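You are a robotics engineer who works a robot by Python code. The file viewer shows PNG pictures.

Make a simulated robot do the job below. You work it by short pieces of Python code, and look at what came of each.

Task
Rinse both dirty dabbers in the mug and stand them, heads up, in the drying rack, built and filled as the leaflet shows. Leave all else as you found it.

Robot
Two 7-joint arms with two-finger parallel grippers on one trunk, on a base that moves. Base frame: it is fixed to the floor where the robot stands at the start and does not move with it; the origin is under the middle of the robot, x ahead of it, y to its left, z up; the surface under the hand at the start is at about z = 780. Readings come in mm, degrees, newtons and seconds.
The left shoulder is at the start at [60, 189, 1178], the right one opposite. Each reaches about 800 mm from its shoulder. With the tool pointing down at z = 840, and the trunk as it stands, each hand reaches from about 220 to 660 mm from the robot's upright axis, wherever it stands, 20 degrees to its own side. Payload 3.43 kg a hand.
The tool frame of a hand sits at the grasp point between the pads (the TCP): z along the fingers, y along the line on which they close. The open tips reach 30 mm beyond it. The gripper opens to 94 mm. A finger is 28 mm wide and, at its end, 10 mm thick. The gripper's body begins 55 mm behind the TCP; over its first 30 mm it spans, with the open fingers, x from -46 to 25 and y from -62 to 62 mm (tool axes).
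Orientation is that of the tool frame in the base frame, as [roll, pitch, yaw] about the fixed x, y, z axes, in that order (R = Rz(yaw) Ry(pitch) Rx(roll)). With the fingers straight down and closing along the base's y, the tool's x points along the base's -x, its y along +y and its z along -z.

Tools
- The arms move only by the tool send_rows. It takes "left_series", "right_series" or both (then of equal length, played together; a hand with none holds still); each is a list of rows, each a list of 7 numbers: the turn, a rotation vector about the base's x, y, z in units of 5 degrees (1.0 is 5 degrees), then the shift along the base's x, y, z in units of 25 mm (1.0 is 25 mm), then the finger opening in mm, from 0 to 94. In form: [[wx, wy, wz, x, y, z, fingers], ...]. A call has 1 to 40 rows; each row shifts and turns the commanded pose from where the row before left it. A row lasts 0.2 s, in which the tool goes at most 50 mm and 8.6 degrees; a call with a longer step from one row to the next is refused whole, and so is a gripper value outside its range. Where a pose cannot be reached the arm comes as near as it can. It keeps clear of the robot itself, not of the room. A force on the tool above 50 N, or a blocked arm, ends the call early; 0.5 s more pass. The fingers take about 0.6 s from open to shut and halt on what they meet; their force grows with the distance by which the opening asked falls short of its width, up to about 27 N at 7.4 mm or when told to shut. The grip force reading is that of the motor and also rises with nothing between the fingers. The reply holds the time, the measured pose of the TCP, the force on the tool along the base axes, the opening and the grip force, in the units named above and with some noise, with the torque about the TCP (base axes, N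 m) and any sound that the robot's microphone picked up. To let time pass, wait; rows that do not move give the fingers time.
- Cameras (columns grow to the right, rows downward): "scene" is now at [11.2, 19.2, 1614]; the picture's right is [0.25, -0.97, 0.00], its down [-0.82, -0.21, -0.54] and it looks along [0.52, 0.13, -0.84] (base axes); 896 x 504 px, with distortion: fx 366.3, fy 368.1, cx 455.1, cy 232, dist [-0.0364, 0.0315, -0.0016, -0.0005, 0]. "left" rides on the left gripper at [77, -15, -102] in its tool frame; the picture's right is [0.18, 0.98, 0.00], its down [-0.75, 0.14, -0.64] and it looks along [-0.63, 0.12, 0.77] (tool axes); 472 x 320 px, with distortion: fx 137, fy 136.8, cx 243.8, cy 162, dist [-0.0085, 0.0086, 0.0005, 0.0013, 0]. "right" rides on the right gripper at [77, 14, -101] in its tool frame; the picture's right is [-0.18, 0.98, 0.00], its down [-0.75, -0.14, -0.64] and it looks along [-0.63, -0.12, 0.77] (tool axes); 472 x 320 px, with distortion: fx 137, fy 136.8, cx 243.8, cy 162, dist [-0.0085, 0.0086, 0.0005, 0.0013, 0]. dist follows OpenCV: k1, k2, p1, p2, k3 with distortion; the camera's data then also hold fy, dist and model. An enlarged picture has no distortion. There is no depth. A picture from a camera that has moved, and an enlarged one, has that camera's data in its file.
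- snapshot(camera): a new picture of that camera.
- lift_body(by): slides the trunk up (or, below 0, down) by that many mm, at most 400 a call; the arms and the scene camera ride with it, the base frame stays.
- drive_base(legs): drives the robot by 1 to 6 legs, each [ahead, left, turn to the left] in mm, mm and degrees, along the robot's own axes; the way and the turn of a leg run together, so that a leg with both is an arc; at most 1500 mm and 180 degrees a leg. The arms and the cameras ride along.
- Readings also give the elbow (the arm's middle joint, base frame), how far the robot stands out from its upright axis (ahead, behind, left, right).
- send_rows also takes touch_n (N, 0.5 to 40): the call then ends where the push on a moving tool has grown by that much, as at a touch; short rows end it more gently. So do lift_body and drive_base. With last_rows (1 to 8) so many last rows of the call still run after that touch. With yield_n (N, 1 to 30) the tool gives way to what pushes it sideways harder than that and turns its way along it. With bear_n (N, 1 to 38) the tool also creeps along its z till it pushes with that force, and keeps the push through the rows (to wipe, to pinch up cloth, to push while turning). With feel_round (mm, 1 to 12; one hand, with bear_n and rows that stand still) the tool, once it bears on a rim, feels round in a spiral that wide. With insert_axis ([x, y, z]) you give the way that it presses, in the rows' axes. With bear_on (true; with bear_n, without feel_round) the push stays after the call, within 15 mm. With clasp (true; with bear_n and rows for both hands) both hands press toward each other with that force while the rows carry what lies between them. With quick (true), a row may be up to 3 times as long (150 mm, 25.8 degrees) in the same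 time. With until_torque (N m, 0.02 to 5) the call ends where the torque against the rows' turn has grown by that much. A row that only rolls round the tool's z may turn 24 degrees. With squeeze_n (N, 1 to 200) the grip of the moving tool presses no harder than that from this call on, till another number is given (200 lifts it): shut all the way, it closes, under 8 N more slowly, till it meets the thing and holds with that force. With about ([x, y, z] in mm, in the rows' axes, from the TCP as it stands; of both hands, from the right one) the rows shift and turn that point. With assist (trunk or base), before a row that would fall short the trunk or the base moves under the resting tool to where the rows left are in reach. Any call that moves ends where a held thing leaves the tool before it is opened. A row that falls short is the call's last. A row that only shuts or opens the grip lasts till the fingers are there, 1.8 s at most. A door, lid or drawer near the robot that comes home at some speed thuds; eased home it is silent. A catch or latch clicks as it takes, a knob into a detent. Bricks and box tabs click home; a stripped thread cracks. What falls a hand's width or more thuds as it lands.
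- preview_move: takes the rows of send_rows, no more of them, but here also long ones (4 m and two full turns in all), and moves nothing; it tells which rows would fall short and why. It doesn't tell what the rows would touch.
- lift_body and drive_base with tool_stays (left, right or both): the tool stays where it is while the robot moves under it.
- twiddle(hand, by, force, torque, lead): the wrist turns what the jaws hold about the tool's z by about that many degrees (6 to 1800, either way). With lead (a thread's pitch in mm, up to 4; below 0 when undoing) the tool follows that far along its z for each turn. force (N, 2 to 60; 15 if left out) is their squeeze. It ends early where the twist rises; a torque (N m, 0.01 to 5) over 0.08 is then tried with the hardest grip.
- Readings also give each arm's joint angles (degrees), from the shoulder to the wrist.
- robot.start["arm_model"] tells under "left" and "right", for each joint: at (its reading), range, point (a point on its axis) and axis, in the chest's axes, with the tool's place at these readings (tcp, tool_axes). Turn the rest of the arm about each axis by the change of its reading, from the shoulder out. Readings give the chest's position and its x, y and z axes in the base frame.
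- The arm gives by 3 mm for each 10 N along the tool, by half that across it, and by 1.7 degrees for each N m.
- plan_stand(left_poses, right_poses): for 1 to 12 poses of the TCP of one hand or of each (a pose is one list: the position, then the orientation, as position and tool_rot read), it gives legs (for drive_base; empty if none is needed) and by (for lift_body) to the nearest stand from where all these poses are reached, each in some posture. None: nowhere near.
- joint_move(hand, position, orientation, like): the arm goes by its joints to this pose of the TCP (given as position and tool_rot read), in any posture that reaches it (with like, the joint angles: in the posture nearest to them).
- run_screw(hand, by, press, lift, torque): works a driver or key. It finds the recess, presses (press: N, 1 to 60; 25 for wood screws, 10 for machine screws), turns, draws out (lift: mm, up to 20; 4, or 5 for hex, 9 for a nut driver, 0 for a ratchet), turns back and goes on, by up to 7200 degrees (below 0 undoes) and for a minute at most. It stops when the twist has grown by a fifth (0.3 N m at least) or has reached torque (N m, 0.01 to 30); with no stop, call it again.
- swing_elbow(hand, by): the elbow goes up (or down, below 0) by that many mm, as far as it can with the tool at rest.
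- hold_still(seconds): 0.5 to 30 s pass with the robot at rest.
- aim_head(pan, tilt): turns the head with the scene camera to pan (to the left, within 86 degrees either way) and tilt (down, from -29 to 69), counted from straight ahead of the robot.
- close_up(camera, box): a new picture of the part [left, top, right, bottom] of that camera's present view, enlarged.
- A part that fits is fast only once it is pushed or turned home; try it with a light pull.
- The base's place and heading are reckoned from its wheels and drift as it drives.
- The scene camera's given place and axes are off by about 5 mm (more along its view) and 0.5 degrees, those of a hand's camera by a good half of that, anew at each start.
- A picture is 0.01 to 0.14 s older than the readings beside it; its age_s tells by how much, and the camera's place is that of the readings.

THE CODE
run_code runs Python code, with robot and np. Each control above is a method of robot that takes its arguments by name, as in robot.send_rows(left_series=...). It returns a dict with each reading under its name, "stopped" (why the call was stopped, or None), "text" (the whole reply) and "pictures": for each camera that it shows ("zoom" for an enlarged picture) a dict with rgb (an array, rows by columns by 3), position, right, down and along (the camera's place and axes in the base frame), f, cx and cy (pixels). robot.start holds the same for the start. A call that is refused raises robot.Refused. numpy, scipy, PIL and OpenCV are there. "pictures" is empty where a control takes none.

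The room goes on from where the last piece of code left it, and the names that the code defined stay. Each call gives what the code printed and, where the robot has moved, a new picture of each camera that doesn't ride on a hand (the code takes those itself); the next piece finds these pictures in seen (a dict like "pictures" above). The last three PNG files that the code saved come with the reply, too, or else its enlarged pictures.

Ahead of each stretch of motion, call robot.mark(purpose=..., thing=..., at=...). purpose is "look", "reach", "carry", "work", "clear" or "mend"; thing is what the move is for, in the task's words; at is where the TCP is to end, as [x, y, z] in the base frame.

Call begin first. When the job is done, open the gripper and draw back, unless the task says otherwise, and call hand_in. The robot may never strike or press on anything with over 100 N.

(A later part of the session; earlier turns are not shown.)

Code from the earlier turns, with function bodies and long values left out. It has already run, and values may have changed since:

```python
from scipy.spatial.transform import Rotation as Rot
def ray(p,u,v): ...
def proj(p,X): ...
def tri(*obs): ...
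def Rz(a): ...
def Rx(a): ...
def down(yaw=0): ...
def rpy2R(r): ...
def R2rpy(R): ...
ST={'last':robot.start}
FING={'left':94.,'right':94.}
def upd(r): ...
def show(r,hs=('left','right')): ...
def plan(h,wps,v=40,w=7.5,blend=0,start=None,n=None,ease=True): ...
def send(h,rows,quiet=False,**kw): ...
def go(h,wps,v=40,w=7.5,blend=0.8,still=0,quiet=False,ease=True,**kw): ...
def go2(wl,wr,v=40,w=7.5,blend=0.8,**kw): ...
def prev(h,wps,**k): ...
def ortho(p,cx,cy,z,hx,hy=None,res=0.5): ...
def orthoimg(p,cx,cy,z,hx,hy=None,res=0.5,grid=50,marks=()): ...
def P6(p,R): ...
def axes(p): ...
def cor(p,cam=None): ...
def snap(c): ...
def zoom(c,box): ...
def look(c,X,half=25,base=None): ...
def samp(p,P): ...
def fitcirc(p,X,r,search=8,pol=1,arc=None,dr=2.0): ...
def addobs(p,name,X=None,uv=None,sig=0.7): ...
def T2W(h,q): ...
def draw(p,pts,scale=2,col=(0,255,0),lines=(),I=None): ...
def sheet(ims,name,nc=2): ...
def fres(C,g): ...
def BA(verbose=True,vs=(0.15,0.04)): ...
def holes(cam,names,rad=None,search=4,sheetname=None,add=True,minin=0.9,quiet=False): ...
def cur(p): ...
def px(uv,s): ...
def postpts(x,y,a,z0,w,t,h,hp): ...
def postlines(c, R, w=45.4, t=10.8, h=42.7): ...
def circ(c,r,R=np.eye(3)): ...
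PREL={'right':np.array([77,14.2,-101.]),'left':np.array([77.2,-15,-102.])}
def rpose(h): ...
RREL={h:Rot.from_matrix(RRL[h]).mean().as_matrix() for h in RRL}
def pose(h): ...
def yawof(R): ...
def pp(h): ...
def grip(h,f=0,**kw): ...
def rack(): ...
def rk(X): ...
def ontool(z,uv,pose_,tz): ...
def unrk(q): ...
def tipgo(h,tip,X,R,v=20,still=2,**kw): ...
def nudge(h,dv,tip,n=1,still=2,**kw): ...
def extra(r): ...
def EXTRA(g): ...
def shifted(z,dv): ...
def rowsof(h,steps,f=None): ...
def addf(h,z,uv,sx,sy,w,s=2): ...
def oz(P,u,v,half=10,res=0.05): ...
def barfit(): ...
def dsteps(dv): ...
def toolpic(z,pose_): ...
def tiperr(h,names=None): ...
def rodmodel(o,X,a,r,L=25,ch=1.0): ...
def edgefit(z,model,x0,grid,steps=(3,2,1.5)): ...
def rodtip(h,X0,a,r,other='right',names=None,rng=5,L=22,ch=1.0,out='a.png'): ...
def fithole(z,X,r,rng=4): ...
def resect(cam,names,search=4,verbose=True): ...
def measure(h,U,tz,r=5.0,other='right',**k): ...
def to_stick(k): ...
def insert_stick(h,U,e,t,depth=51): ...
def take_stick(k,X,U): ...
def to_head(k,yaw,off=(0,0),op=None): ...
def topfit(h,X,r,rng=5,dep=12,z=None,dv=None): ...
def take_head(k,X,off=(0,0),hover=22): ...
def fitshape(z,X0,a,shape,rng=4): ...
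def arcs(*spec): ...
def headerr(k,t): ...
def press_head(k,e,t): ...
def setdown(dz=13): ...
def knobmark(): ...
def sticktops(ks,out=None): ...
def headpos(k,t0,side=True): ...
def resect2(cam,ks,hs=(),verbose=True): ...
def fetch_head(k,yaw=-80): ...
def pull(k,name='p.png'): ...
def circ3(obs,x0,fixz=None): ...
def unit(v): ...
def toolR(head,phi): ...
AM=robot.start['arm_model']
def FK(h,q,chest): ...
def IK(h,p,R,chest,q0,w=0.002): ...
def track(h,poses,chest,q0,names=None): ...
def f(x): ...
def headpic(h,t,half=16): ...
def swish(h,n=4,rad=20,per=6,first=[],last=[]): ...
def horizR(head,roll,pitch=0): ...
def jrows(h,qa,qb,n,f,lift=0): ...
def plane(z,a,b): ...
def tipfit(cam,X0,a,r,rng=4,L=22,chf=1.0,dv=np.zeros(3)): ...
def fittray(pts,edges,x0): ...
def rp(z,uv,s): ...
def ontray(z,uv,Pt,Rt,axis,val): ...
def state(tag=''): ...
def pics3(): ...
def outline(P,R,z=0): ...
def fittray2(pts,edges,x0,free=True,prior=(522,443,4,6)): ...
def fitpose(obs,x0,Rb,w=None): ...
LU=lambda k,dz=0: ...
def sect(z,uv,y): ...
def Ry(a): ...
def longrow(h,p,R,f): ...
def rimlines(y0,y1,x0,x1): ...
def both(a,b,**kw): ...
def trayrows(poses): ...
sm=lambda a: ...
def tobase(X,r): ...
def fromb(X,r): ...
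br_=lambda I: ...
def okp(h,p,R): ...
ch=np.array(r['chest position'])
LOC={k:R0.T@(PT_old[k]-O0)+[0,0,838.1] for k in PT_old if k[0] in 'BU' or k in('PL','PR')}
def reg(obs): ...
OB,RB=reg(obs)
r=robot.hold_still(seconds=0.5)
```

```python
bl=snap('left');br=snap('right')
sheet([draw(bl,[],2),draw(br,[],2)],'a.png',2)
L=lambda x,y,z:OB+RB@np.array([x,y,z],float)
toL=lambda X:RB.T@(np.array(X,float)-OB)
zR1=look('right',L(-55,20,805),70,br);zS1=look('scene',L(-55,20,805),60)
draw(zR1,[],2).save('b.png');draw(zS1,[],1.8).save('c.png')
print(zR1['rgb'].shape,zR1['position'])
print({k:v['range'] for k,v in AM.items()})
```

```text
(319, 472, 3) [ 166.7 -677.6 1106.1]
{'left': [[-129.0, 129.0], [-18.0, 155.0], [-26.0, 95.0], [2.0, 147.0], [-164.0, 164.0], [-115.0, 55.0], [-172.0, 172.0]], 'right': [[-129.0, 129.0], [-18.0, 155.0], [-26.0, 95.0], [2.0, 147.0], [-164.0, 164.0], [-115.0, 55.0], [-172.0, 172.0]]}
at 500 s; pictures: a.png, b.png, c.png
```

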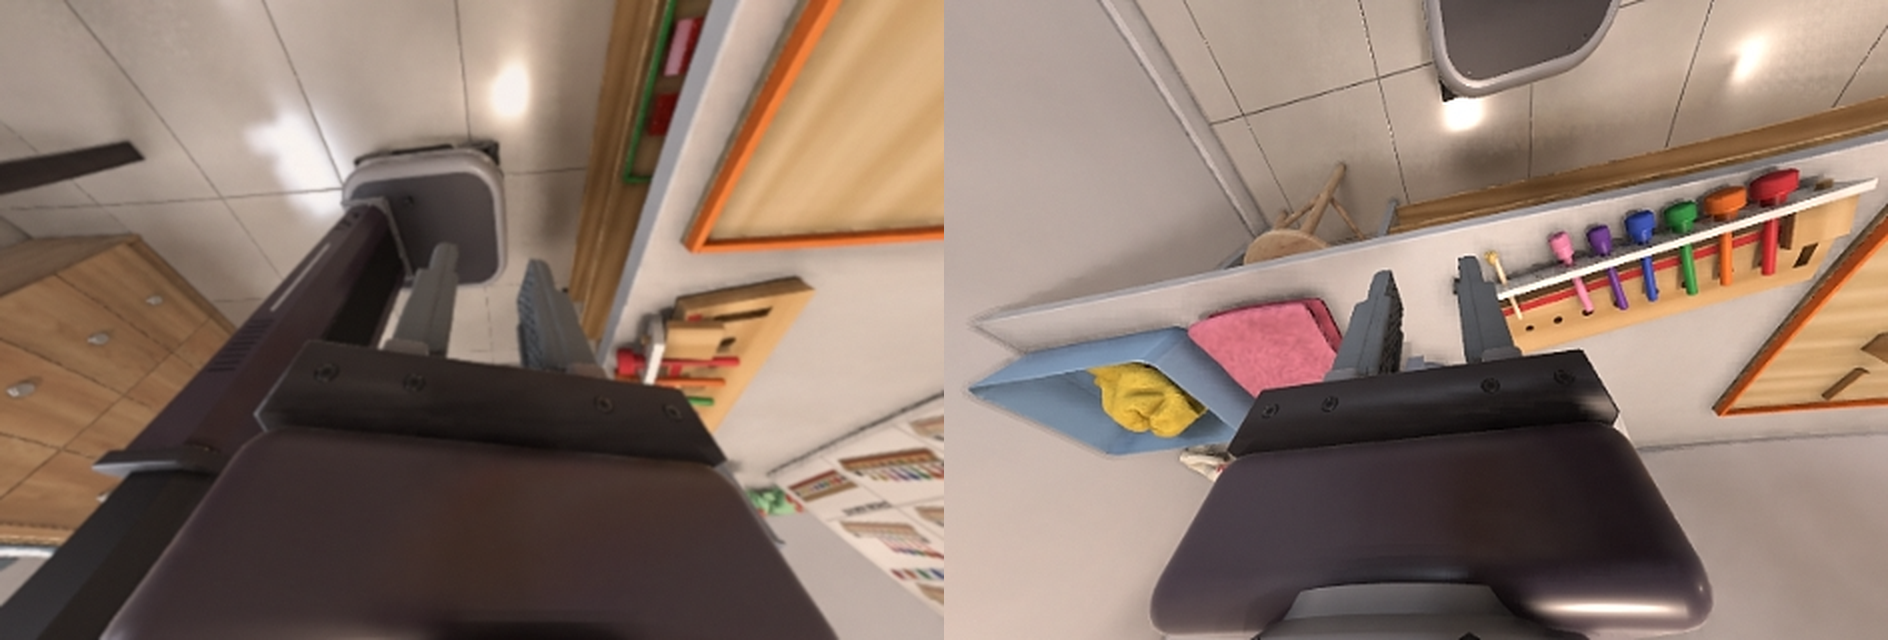

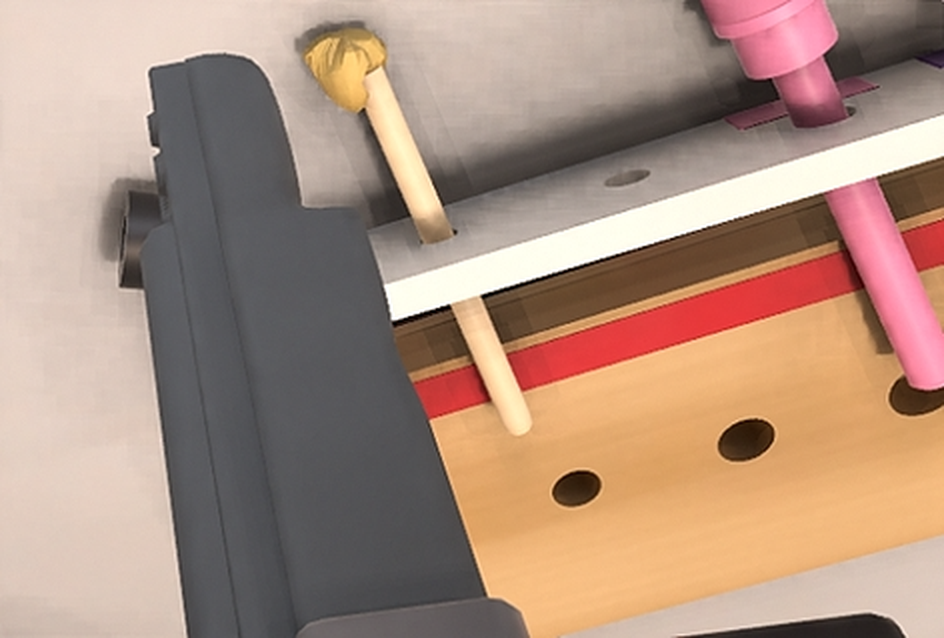

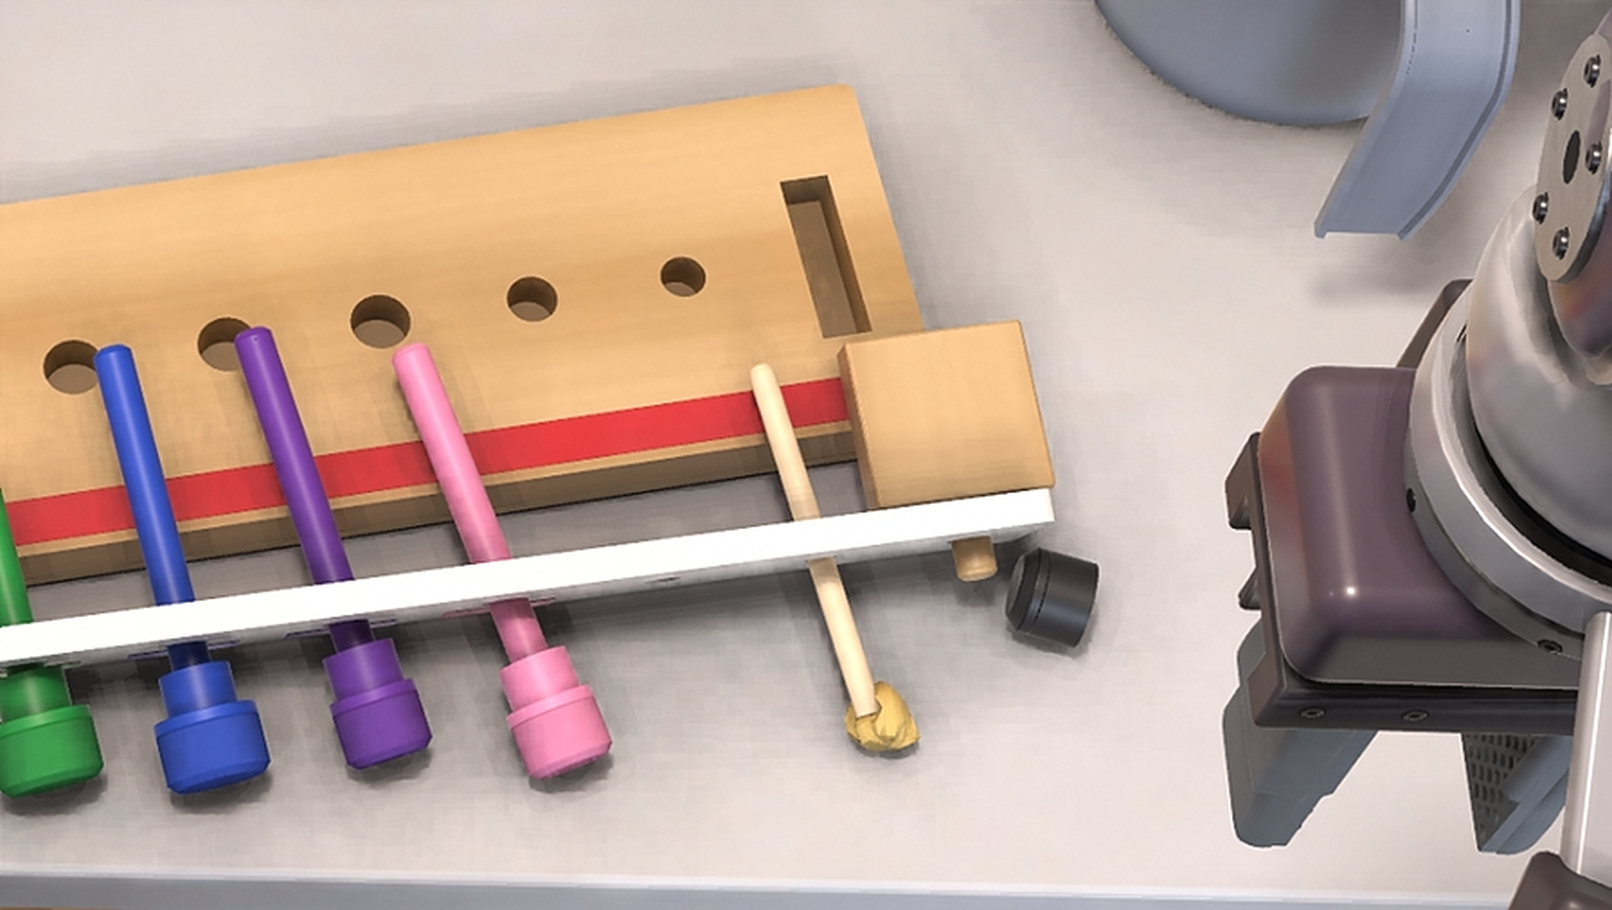

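```python
zL1=look('left',L(-55,330,808),55,bl);zS2=look('scene',L(-60,325,805),55);zR2=look('right',L(-55,330,808),55,br)
draw(zL1,[],2.5).save('a.png');draw(zS2,[],1.8).save('b.png');draw(zR2,[],2.5).save('c.png')
print(zL1['position'],toL(zL1['position']))
```

```text
[169.5 -82.2 992.1] [-182.8  586.6  992.1]
at 500 s; pictures: a.png, b.png, c.png
```

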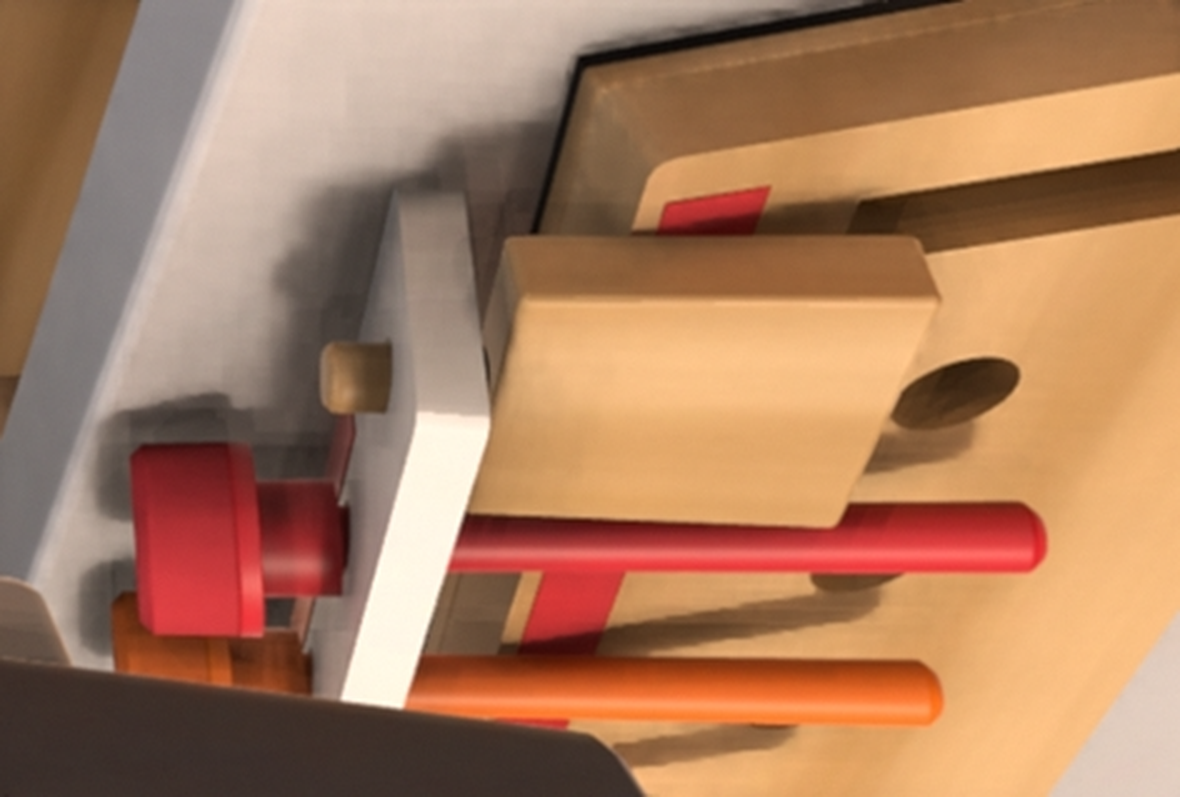

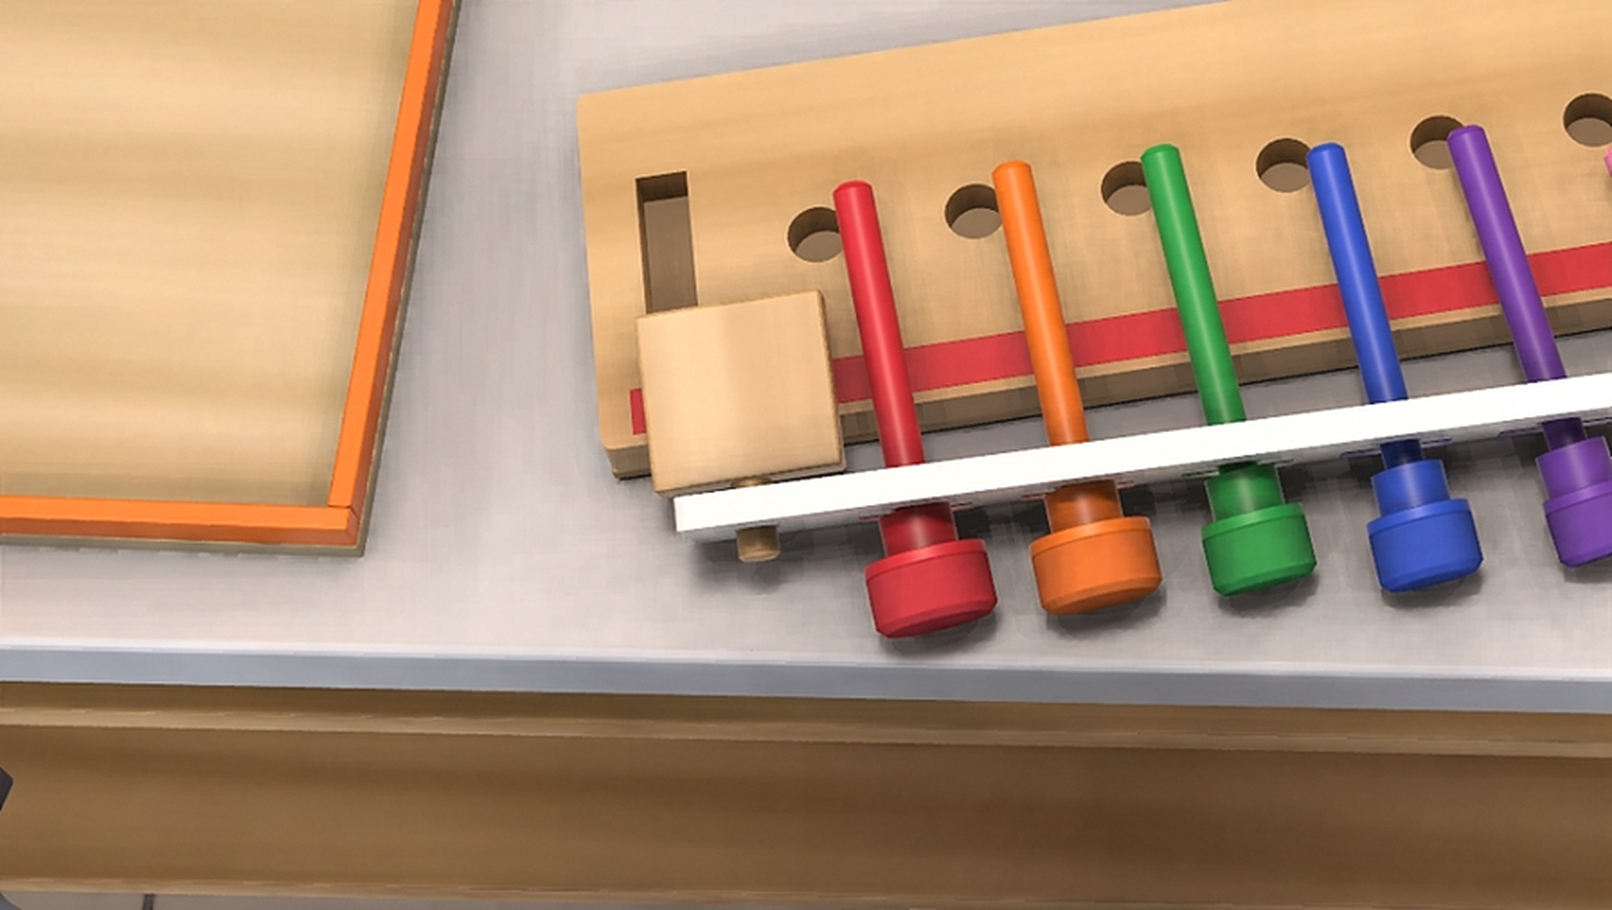

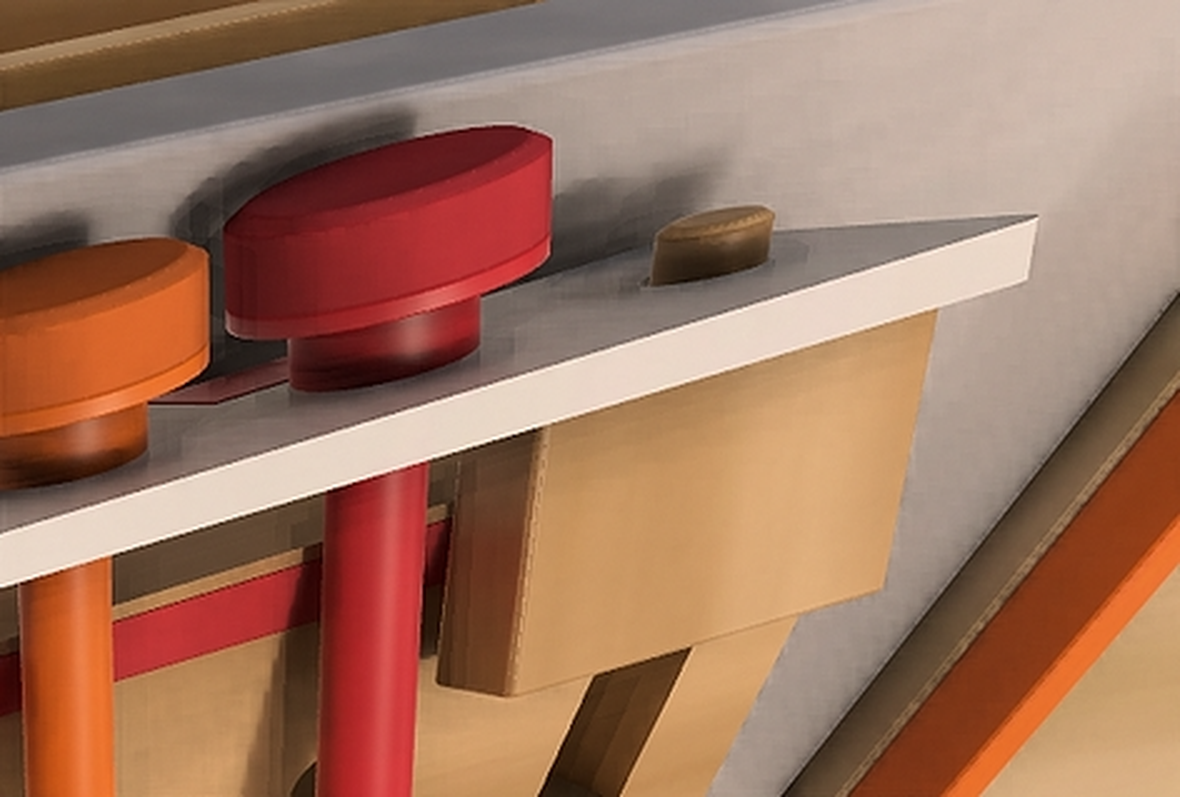

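```python
for c in ['left','right','scene']: 
    try: print(c,resect(c,['B%d'%i for i in range(1,9)]))
    except Exception as e: print(e)
def T(name,*o):
    X,e=tri(*[(z,*px(uv,s)) for z,uv,s in o]);print(name,np.round(toL(X),1),e);return X
T('post rear outer',(zL1,(941,298),2.5),(zS2,(637,319),1.8),(zR2,(886,588),2.5))
T('post rear inner',(zL1,(838,526),2.5),(zS2,(821,291),1.8),(zR2,(515,697),2.5))
T('post front outer',(zL1,(523,295),2.5),(zS2,(657,492),1.8))
T('red end',(zL1,(1042,537),2.5),(zS2,(853,188),1.8))
T('orange end',(zL1,(938,692),2.5),(zS2,(1012,168),1.8))
T('bar top rear',(zL1,(490,417),2.5),(zS2,(674,497),1.8),(zR2,(1030,279),2.5))
T('bar top front',(zL1,(416,411),2.5),(zS2,(677,532),1.8),(zR2,(1038,215),2.5))
T('peg end',(zL1,(326,378),2.5),(zS2,(759,552),1.8),(zR2,(716,224),2.5))
T('red head top',(zL1,(143,540),2.5),(zS2,(937,618),1.8),(zR2,(385,182),2.5))
T('dab end',(zR1,(519,428),2),(zS1,(762,369),1.8))
T('pink end',(zR1,(935,380),2),(zS1,(411,350),1.8))
p,R=pose('right');print(p)
zf=look('right',p+R@np.array([0,-28,0]),45,br)
ls=[np.array([p+R@np.array([x,y,z]) for x,y in [(14,-18),(14,-28),(14,-38)]]) for z in (30,20,10,0,-10,-20)]+[np.array([p+R@np.array([14,y,z]) for z in (30,-20)]) for y in (-18,-28,-38)]
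draw(zf,[],2.5,lines=ls).save('a.png')
```

```text
resect left ['B1'] [1.74, 1.76, -0.06, 0.01, -0.01, 0.03] maxres 1.8
left [ 1.7  1.8 -0.1]
 resect right ['B7', 'B8'] [-0.54, 0.77, 0.09, 0.01, 0.01, 0.01] maxres 0.8
right [-0.5  0.8  0.1]
 resect scene ['B1', 'B2', 'B6', 'B7', 'B8'] [0.15, 0.17, -0.12, 0.01, -0.0, -0.0] maxres 0.4
scene [ 0.2  0.2 -0.1]
post rear outer [-25.8 362.  818.9] [1.1, 0.5, 0.9]
post rear inner [-25.6 316.9 819.3] [0.8, 0.3, 0.8]
post front outer [-67.7 362.1 808.3] [0.6, 0.6]
red end [  1.5 306.6 818.4] [0.3, 0.3]
orange end [  1.  266.8 817.6] [0.4, 0.4]
bar top rear [-75.3 355.9 821.8] [1.3, 0.8, 1.0]
bar top front [-83.  356.1 819.2] [1.2, 0.8, 1.1]
peg end [-83.8 339.3 798.9] [1.9, 1.3, 1.0]
red head top [-104.7  299.   793.3] [1.2, 0.8, 1.0]
dab end [-35.6  26.8 813.3] [0.4, 0.4]
pink end [-17.3 113.7 816.4] [0.4, 0.4]
[ 247.3 -696.1  999.5]
at 500 s; pictures: a.png
```

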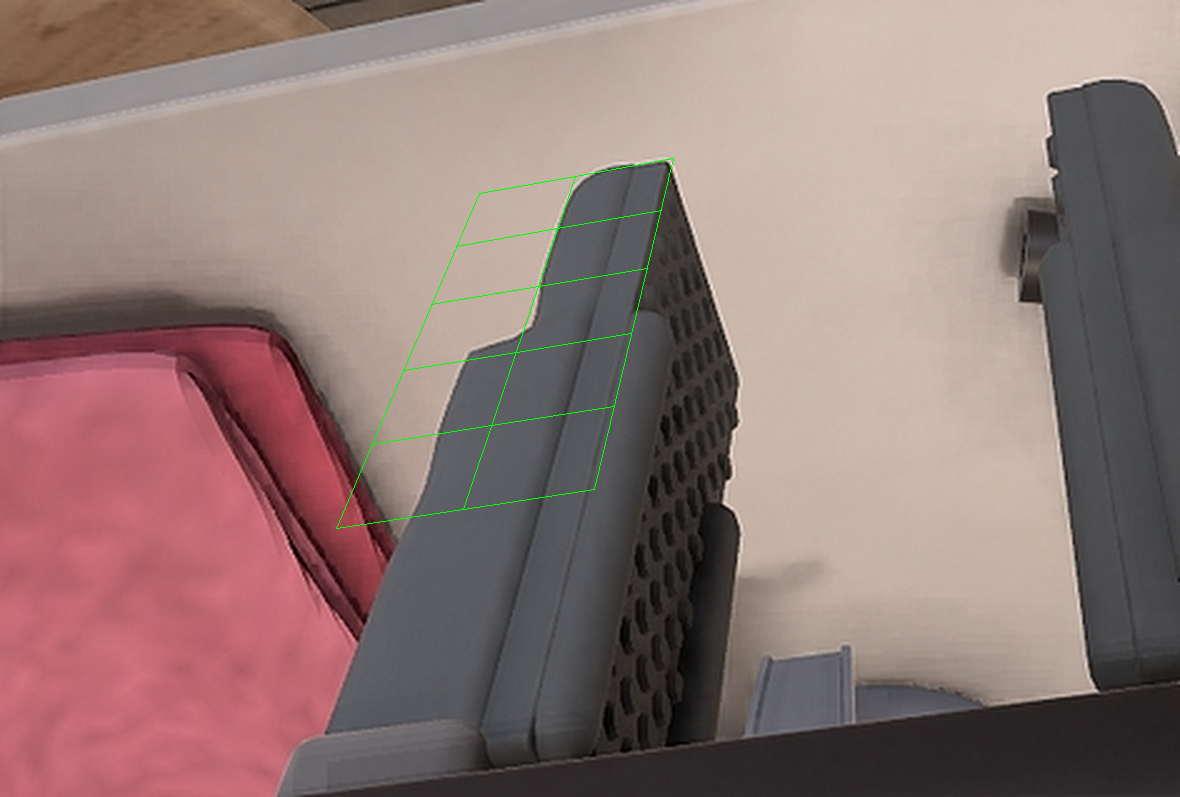

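```python
r=ST['last'];print(ch)
HR=10.3
Rpk=toolR(180+HR,-14.3)
nP=-Rpk[:,2];aP=Rpk[:,0]
cL=L(-46.7,339.5,813.7);cR=L(-56.5,-15.6,814.5)
pkL=cL+nP*21+aP*2;pkR=cR+nP*21+aP*2
def hand_pair(giver,C,tilt=45,hd=0):
    Rg=toolR((-90 if giver=='left' else 90)+hd,tilt)
    zt=-Rg[:,0];xt=Rz(hd)@np.array([-1.,0,0]);Rt=np.stack([xt,np.cross(zt,xt),zt],1)
    return Rg,Rt
CH=np.array([480,-450,940.])
for giver,taker,pk,sl in [('left','right',pkL,L(0,0,845)),('right','left',pkR,L(0,356,845))]:
    Rg,Rt=hand_pair(giver,CH,45,HR)
    pg=CH-Rg[:,2]*27;pt=CH+Rg[:,0]*26
    track(giver,[(pk+nP*30,Rpk),(pk,Rpk),(pk-aP*25,Rpk),(pg,Rg)],ch,ST['last'][giver+'_joint angles'])
    track(taker,[(pt+Rg[:,0]*60,Rt),(pt,Rt),(sl,down(HR))],ch,ST['last'][taker+'_joint angles'])
print(pkL,pkR)
```

```text
[ -43.2 -456.  1263.9]
left 0 [-9.0, 19.0, 95.0, 54.0, 71.0, -5.0, -51.0] err 0.0 worst 6.3
left 1 [-9.0, 28.0, 95.0, 45.0, 70.0, -5.0, -51.0] err 0.0 worst 0.0
left 2 [-7.0, 33.0, 85.0, 51.0, 71.0, -4.0, -54.0] err 0.0 worst 0.0
left 3 [-3.0, 63.0, 13.0, 83.0, 81.0, 44.0, 31.0] err 0.0 worst 0.0
right 0 [1.0, 80.0, -19.0, 83.0, -128.0, -61.0, 132.0] err 0.0 worst 0.0
right 1 [-4.0, 85.0, -18.0, 80.0, -123.0, -57.0, 131.0] err 0.0 worst 0.0
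right 2 [-1.0, 84.0, -12.0, 92.0, -164.0, -15.0, 155.0] err 12.5 worst 12.5
right 0 [3.0, 64.0, 14.0, 106.0, -11.0, -18.0, -3.0] err 0.0 worst 0.0
right 1 [3.0, 70.0, 13.0, 101.0, -11.0, -18.0, -3.0] err 0.0 worst 0.0
right 2 [2.0, 70.0, 10.0, 98.0, -13.0, -13.0, 1.0] err 0.0 worst 0.0
right 3 [-4.0, 75.0, -12.0, 104.0, -84.0, -44.0, 172.0] err 57.2 worst 57.2
left 0 [3.0, 41.0, 44.0, 65.0, 69.0, 49.0, -49.0] err 0.0 worst 0.0
left 1 [-3.0, 49.0, 44.0, 59.0, 74.0, 46.0, -50.0] err 0.0 worst 0.0
left 2 [-1.0, 56.0, 38.0, 74.0, 0.0, 12.0, 11.0] err 0.0 worst 0.0
[ 340.6 -302.2  833.6] [ 394.4 -653.3  834.4]
at 500 s; pictures: none, as the robot has not moved
```

```python
def lrows(h,poses,start=None):
    p,R=pose(h) if start is None else start;rows=[]
    for q,Q in poses:
        rows.append([float(x) for x in np.r_[np.degrees(Rot.from_matrix(Q@R.T).as_rotvec())/5,(np.array(q)-p)/25,FING[h]]]);p,R=np.array(q,float),Q
    return rows
def pv(h,poses): print(robot.preview_move(**{h+'_series':lrows(h,poses)})['text'][:900]);print('--')
RgL,RtR=hand_pair('left',CH,45,HR);RgR,RtL=hand_pair('right',CH,45,HR)
pv('left',[(pkL+nP*30,Rpk),(pkL,Rpk),(pkL-aP*25,Rpk),(CH-RgL[:,2]*27,RgL),(CH+RgR[:,0]*86,RtL),(CH+RgR[:,0]*26,RtL),(L(0,356,845),down(HR))])
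pv('right',[(CH+RgL[:,0]*86,RtR),(CH+RgL[:,0]*26,RtR),(L(0,0,845),down(HR)),(pkR+nP*40,Rpk),(pkR,Rpk),(CH-RgR[:,2]*27,RgR)])
```

```text
left hand would fall short: row 1, 2, 3 (row 1: joint 3, 7 at its end (1 is at the shoulder); short by 170.0 mm and 89.0 degrees; another posture of the arm reaches the last pose; with assist the robot looks for a place from which the rows are in reach)
--
right hand would fall short: row 3, 6 (row 3: joint 5 at its end (1 is at the shoulder); short by 24.0 mm and 6.0 degrees; another posture of the arm reaches the last pose; with assist the robot looks for a place from which the rows are in reach)
--
at 500 s; pictures: scene
```

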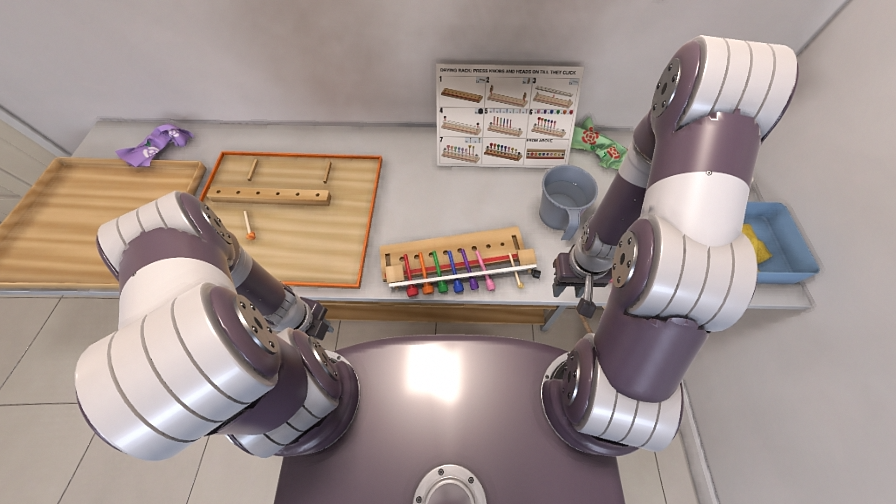

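```python
def jpath(h,qa,qb,n=8):
    qa=np.array(qa,float);qb=np.array(qb,float)
    for a in np.linspace(0,1,n+1):
        P,Q,pts=FK(h,qa+(qb-qa)*a,ch);print('  ',np.round(P),'z',np.round(Q[:,2],2),'cam',np.round(P+Q@PREL[h]),'elb',np.round(pts[3]))
hov=pkL+nP*65
q,e=IK('left',hov,Rpk,ch,np.array([10,50,20,115,0,-18,10.]));print(np.round(q),e,hov)
jpath('left',ST['last']['left_joint angles'],q)
qL1=q
track('left',[(pkL,Rpk),(pkL-aP*25,Rpk),(pkL+[60,-30,90],toolR(215,20)),(CH-RgL[:,2]*27,RgL)],ch,q)
```

```text
[-10.  53.  23. 117.  11. -26.  10.] 5.7180151783212475e-05 [ 324.8 -305.1  896.5]
   [ 166. -166.  901.] z [-0.  -0.1 -1. ] cam [176. -80. 996.] elb [ 136. -175. 1375.]
   [ 188. -167.  905.] z [-0. -0. -1.] cam [ 177.  -86. 1005.] elb [ 162. -178. 1381.]
   [ 211. -172.  908.] z [-0.  0. -1.] cam [ 180. -101. 1011.] elb [ 189. -185. 1384.]
   [ 235. -182.  909.] z [ 0.   0.1 -1. ] cam [ 185. -125. 1013.] elb [ 215. -197. 1386.]
   [ 259. -197.  909.] z [ 0.1  0.1 -1. ] cam [ 191. -157. 1011.] elb [ 239. -214. 1386.]
   [ 281. -217.  908.] z [ 0.1  0.1 -1. ] cam [ 199. -196. 1004.] elb [ 260. -235. 1384.]
   [ 300. -242.  905.] z [ 0.1  0.1 -1. ] cam [ 208. -240.  995.] elb [ 278. -260. 1380.]
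   [ 315. -272.  901.] z [ 0.2  0.1 -1. ] cam [ 218. -288.  985.] elb [ 291. -288. 1374.]
   [ 325. -305.  897.] z [ 0.2  0.  -1. ] cam [ 229. -338.  976.] elb [ 299. -319. 1367.]
left 0 [-9.0, 65.0, 23.0, 105.0, 10.0, -26.0, 9.0] err 0.0 worst 0.0
left 1 [-7.0, 65.0, 20.0, 103.0, 11.0, -22.0, 7.0] err 0.0 worst 0.0
left 2 [-3.0, 65.0, 6.0, 86.0, 19.0, 41.0, 22.0] err 0.0 worst 0.0
left 3 [-3.0, 65.0, 9.0, 85.0, 81.0, 44.0, 30.0] err 0.0 worst 0.0
at 500 s; pictures: none, as the robot has not moved
```

```python
hov=pkL+nP*45
q,e=IK('left',hov,Rpk,ch,qL1)
robot.mark(purpose='mend',thing='left post of the rack',at=[float(x) for x in pkL])
r=upd(robot.joint_move(hand='left',position=[float(x) for x in hov],orientation=[float(x) for x in R2rpy(Rpk)],like=[float(x) for x in q]));show(r,('left',));print(r['chest position'])
bl=snap('left');p,R=pose('left');print(toL(p),toL(hov))
z=look('left',cL,50,bl)
def boxlines(C,a,w,n,la,lw,ln):
    c=lambda i,j,k:C+a*la*i+w*lw*j-n*ln*k
    return [np.array([c(1,1,0),c(1,-1,0),c(-1,-1,0),c(-1,1,0),c(1,1,0)])]
sheet([draw(bl,[],2),draw(z,[],2,lines=boxlines(cL,aP,Rpk[:,1],nP,21.6,22.6,12))],'a.png',2)
```

```text
t 502.9 stopped: None
  left [330.3, -304.4, 876.7] [179.8, 14.2, -169.8] F [-0.8, -1.3, 0.3] T [0.01, -0.01, -0.02] w 35.7 g 0.0 J [-10.7, 55.1, 26.5, 110.3, 11.6, -25.7, 9.1]
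[-42.7, -457.4, 1268.3]
[-66.1 340.  874.3] [-64.9 339.5 877.2]
at 503 s; pictures: scene, a.png
```

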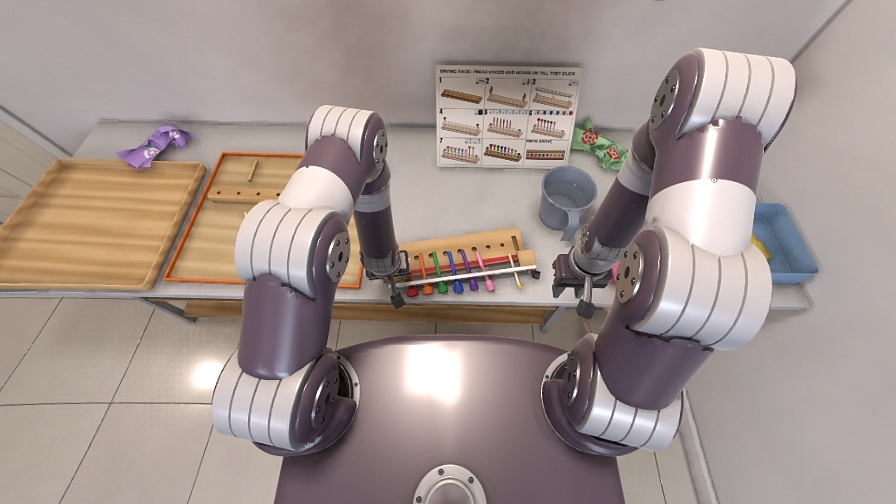

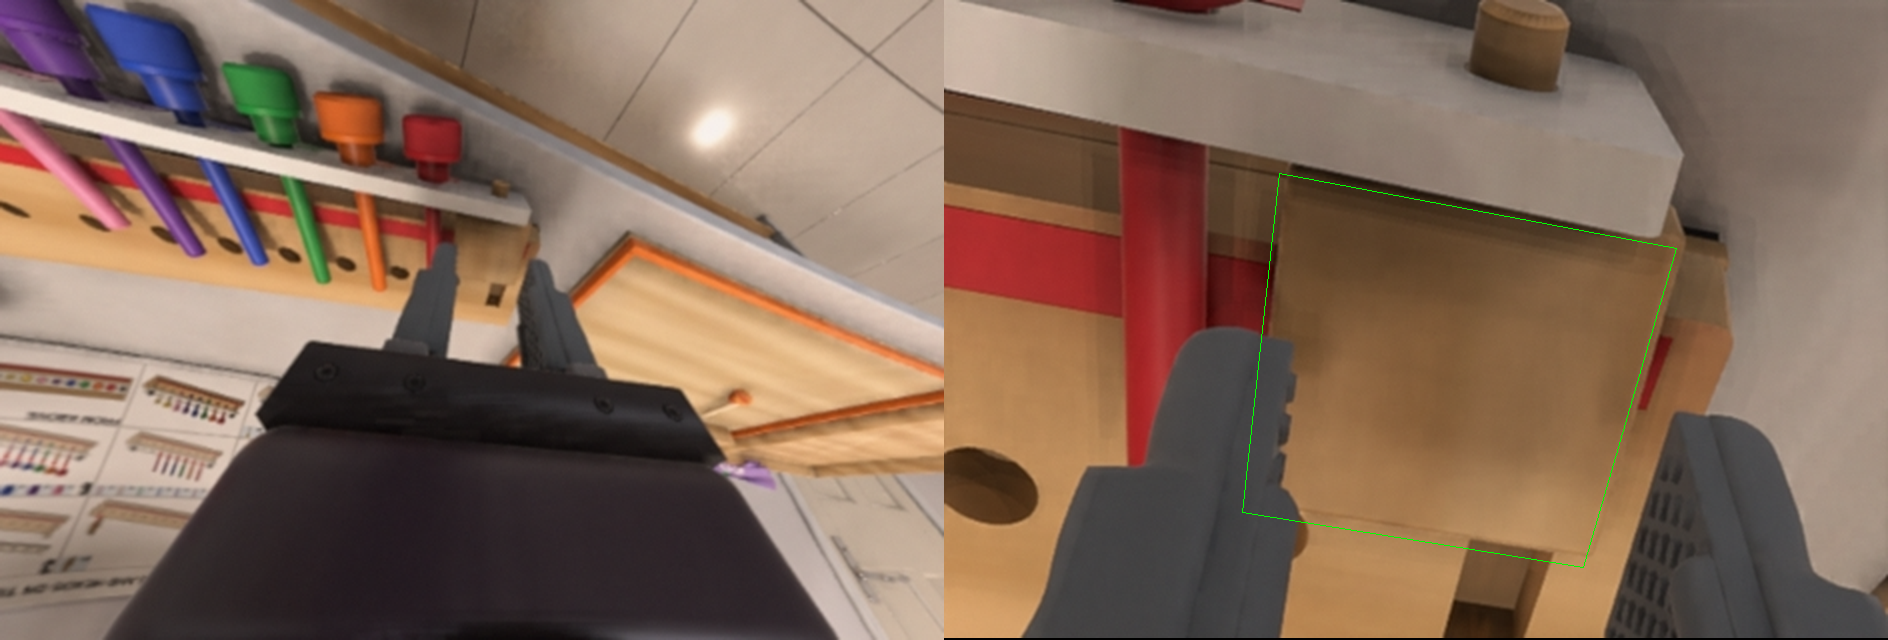

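```python
def onplane(z,uv,P,n):
    o,d=ray(z,*uv);return o+d*((P-o)@n)/(d@n)
r=upd(robot.hold_still(seconds=0.5));print(r['left_position'],r['chest position'])
print([np.round(pose('left')[0],1) for i in range(3)])
dv=resect('left',['B1','B2','B3','B4'])
bl=snap('left');z=look('left',cL,50,bl);p=np.array(z['position'])-axes(bl)@RREL['left'].T@PREL['left'];R=axes(bl)@RREL['left'].T
for uv in [(1590,553),(1683,245),(1291,175),(1274,335)]:
    X=onplane(z,px((uv[0]-944,uv[1]),2),cL-dv,nP);print(np.round(R.T@(X-p),1))
print(np.round(R.T@(cL-dv-p),1))
draw(z,[],2.5,lines=boxlines(cL-dv,aP,Rpk[:,1],nP,21.6,22.6,12)).save('a.png')
```

```text
[330.2, -304.1, 876.7] [-42.7, -457.3, 1268.3]
[array([ 329.6, -304.9,  875.8]), array([ 329.6, -304.9,  875.8]), array([ 329.6, -304.9,  875.8])]
 resect left ['B2', 'B3', 'B4'] [0.08, 1.27, 0.27, 0.01, -0.0, 0.0] maxres 1.3
[-17.7  22.9  62.8]
[23.8 23.2 62.8]
[ 23.3 -21.8  62.6]
[  4.6 -21.6  62.6]
[ 2.  -1.5 62.7]
at 503 s; pictures: scene, a.png
```

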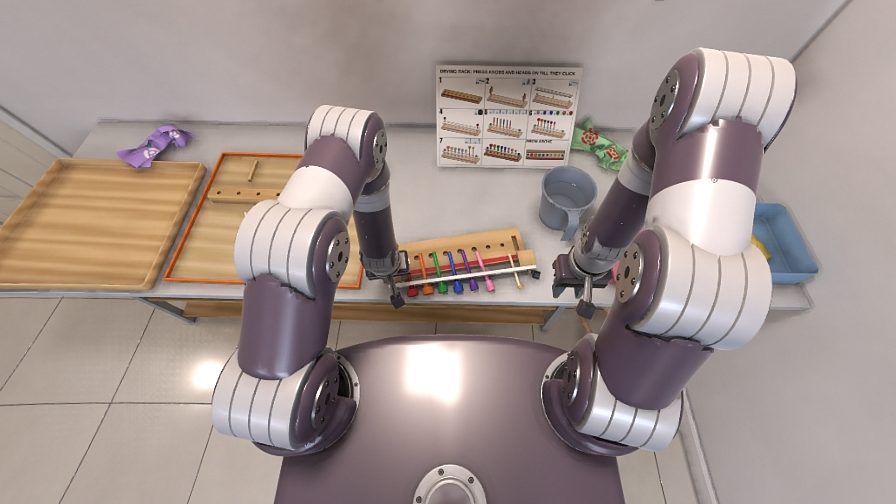

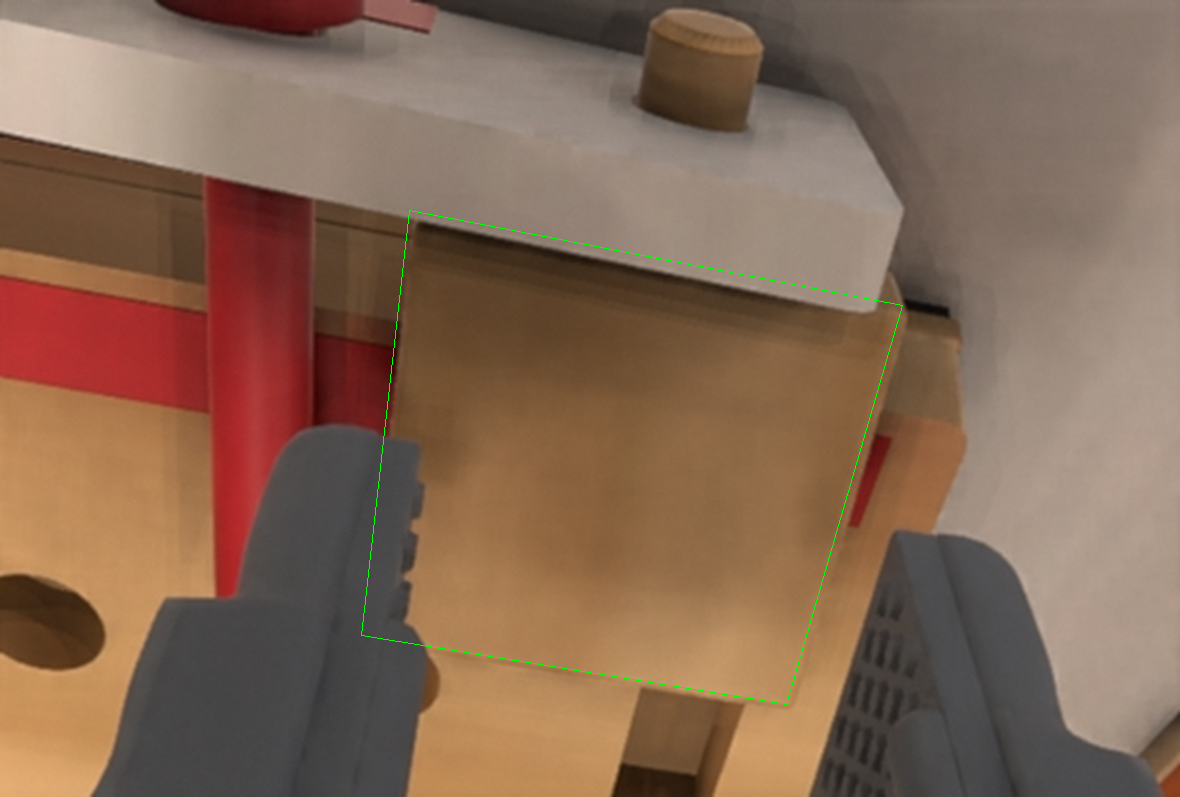

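```python
p,R=pose('left');t=R.T@(cL-dv-p);print(t)
d=R@(t-np.array([-2,0,21]))
rows=rowsof('left',[(d*0.55,3),(d*0.45,5)],48.5)
r=send('left',rows,touch_n=6)
bl=snap('left');z=look('left',cL,50,bl);draw(z,[],2.5).save('a.png');print(toL(pose('left')[0]),toL(pkL))
```

```text
[-2.3 -0.7 64.9]
t 505.9 stopped: stopped in row 8 (left hand): the force on the tool changed by as much as was asked; the commanded pose now lies on the row's line, as far along as the tool got
  left [340.1, -302.5, 842.2] [179.9, 14.1, -169.9] F [0.6, 0.5, 0.4] T [0.03, 0.01, -0.01] w 48.6 g 0.0 J [-9.9, 61.8, 26.3, 103.3, 11.1, -25.2, 8.6]
  > left joints allow a turn about the tool's z of: [180.0, -160.0]
  > stopped in row 8 (left hand): the force on the tool changed by as much as was asked; the commanded pose now lies on the row's line, as far along as the tool got
[-54.4 339.8 841.1] [-53.8 339.5 833.6]
at 506 s; pictures: scene, a.png
```

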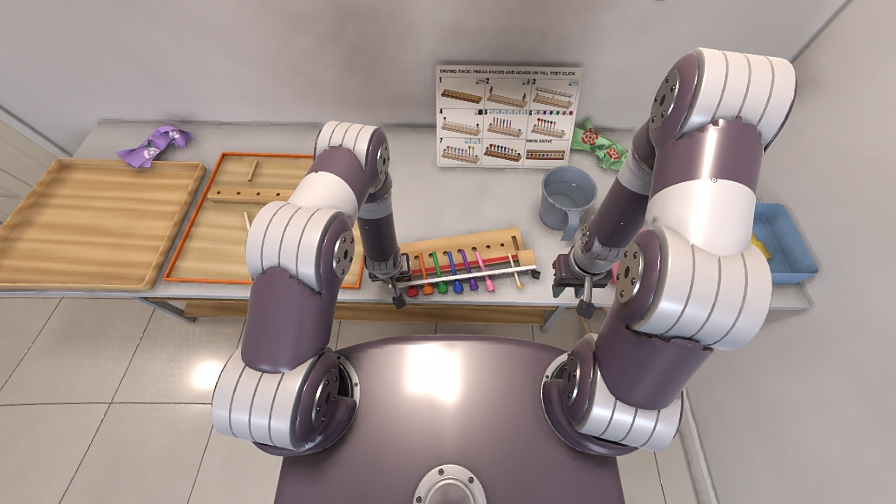

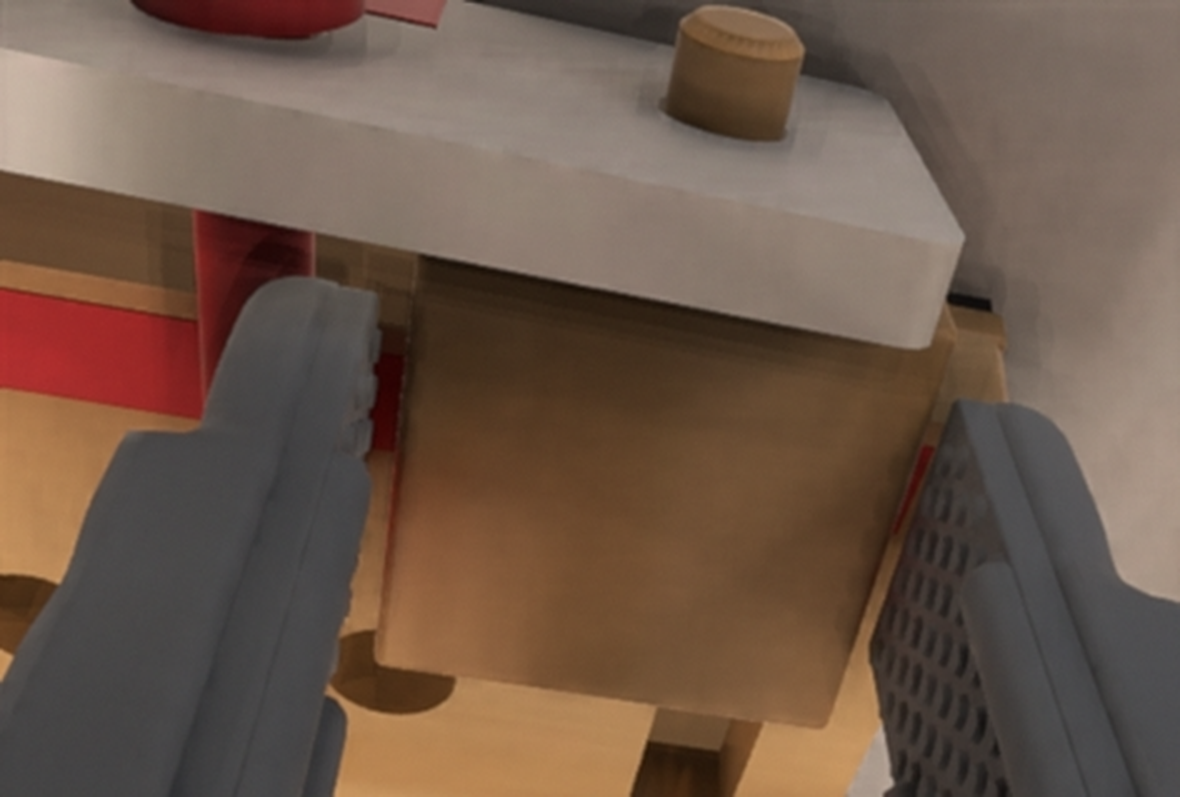

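```python
dv=resect('left',['B1','B2','B3','B4'])
p,R=pose('left');print(R.T@(cL-dv-p))
tip=lambda s:np.array([p+R@np.array([x,s*24.3,30]) for x in (14,-14)])
I=draw(z,[],2.5,lines=boxlines(cL-dv,aP,Rpk[:,1],nP,21.6,22.6,12)+[tip(1),tip(-1)]);I.save('a.png')
for nm,uv in [('rear inner',(377,666)),('rear outer',(828,727)),('front inner',(418,257)),('front outer',(955,312))]:
    X=onplane(z,px(uv,2.5),cL-dv,nP);print(nm,np.round(R.T@(X-p),1))
for nm,uv in [('inner tip',(376,293)),('outer tip',(955,403)),('inner tip outer face',(238,305))]:
    X=onplane(z,px(uv,2.5),p+R[:,0]*14,R[:,0]);print(nm,np.round(R.T@(X-p),1))
br=snap('right');z2=look('right',cL,45,br);draw(z2,[],2.5).save('b.png')
```

```text
resect left ['B3', 'B4'] [-0.2, -0.26, 0.37, -0.0, -0.0, -0.01] maxres 0.4
[-0.9 -0.2 28.8]
rear inner [-23.4 -21.8  28.7]
rear outer [-22.6  23.3  28.8]
front inner [ 18.1 -22.2  28.9]
front outer [21.7 22.2 29. ]
inner tip [ 14.  -25.3  29.7]
outer tip [14.  24.6 28.6]
inner tip outer face [ 14.  -35.4  23.1]
at 506 s; pictures: a.png, b.png
```

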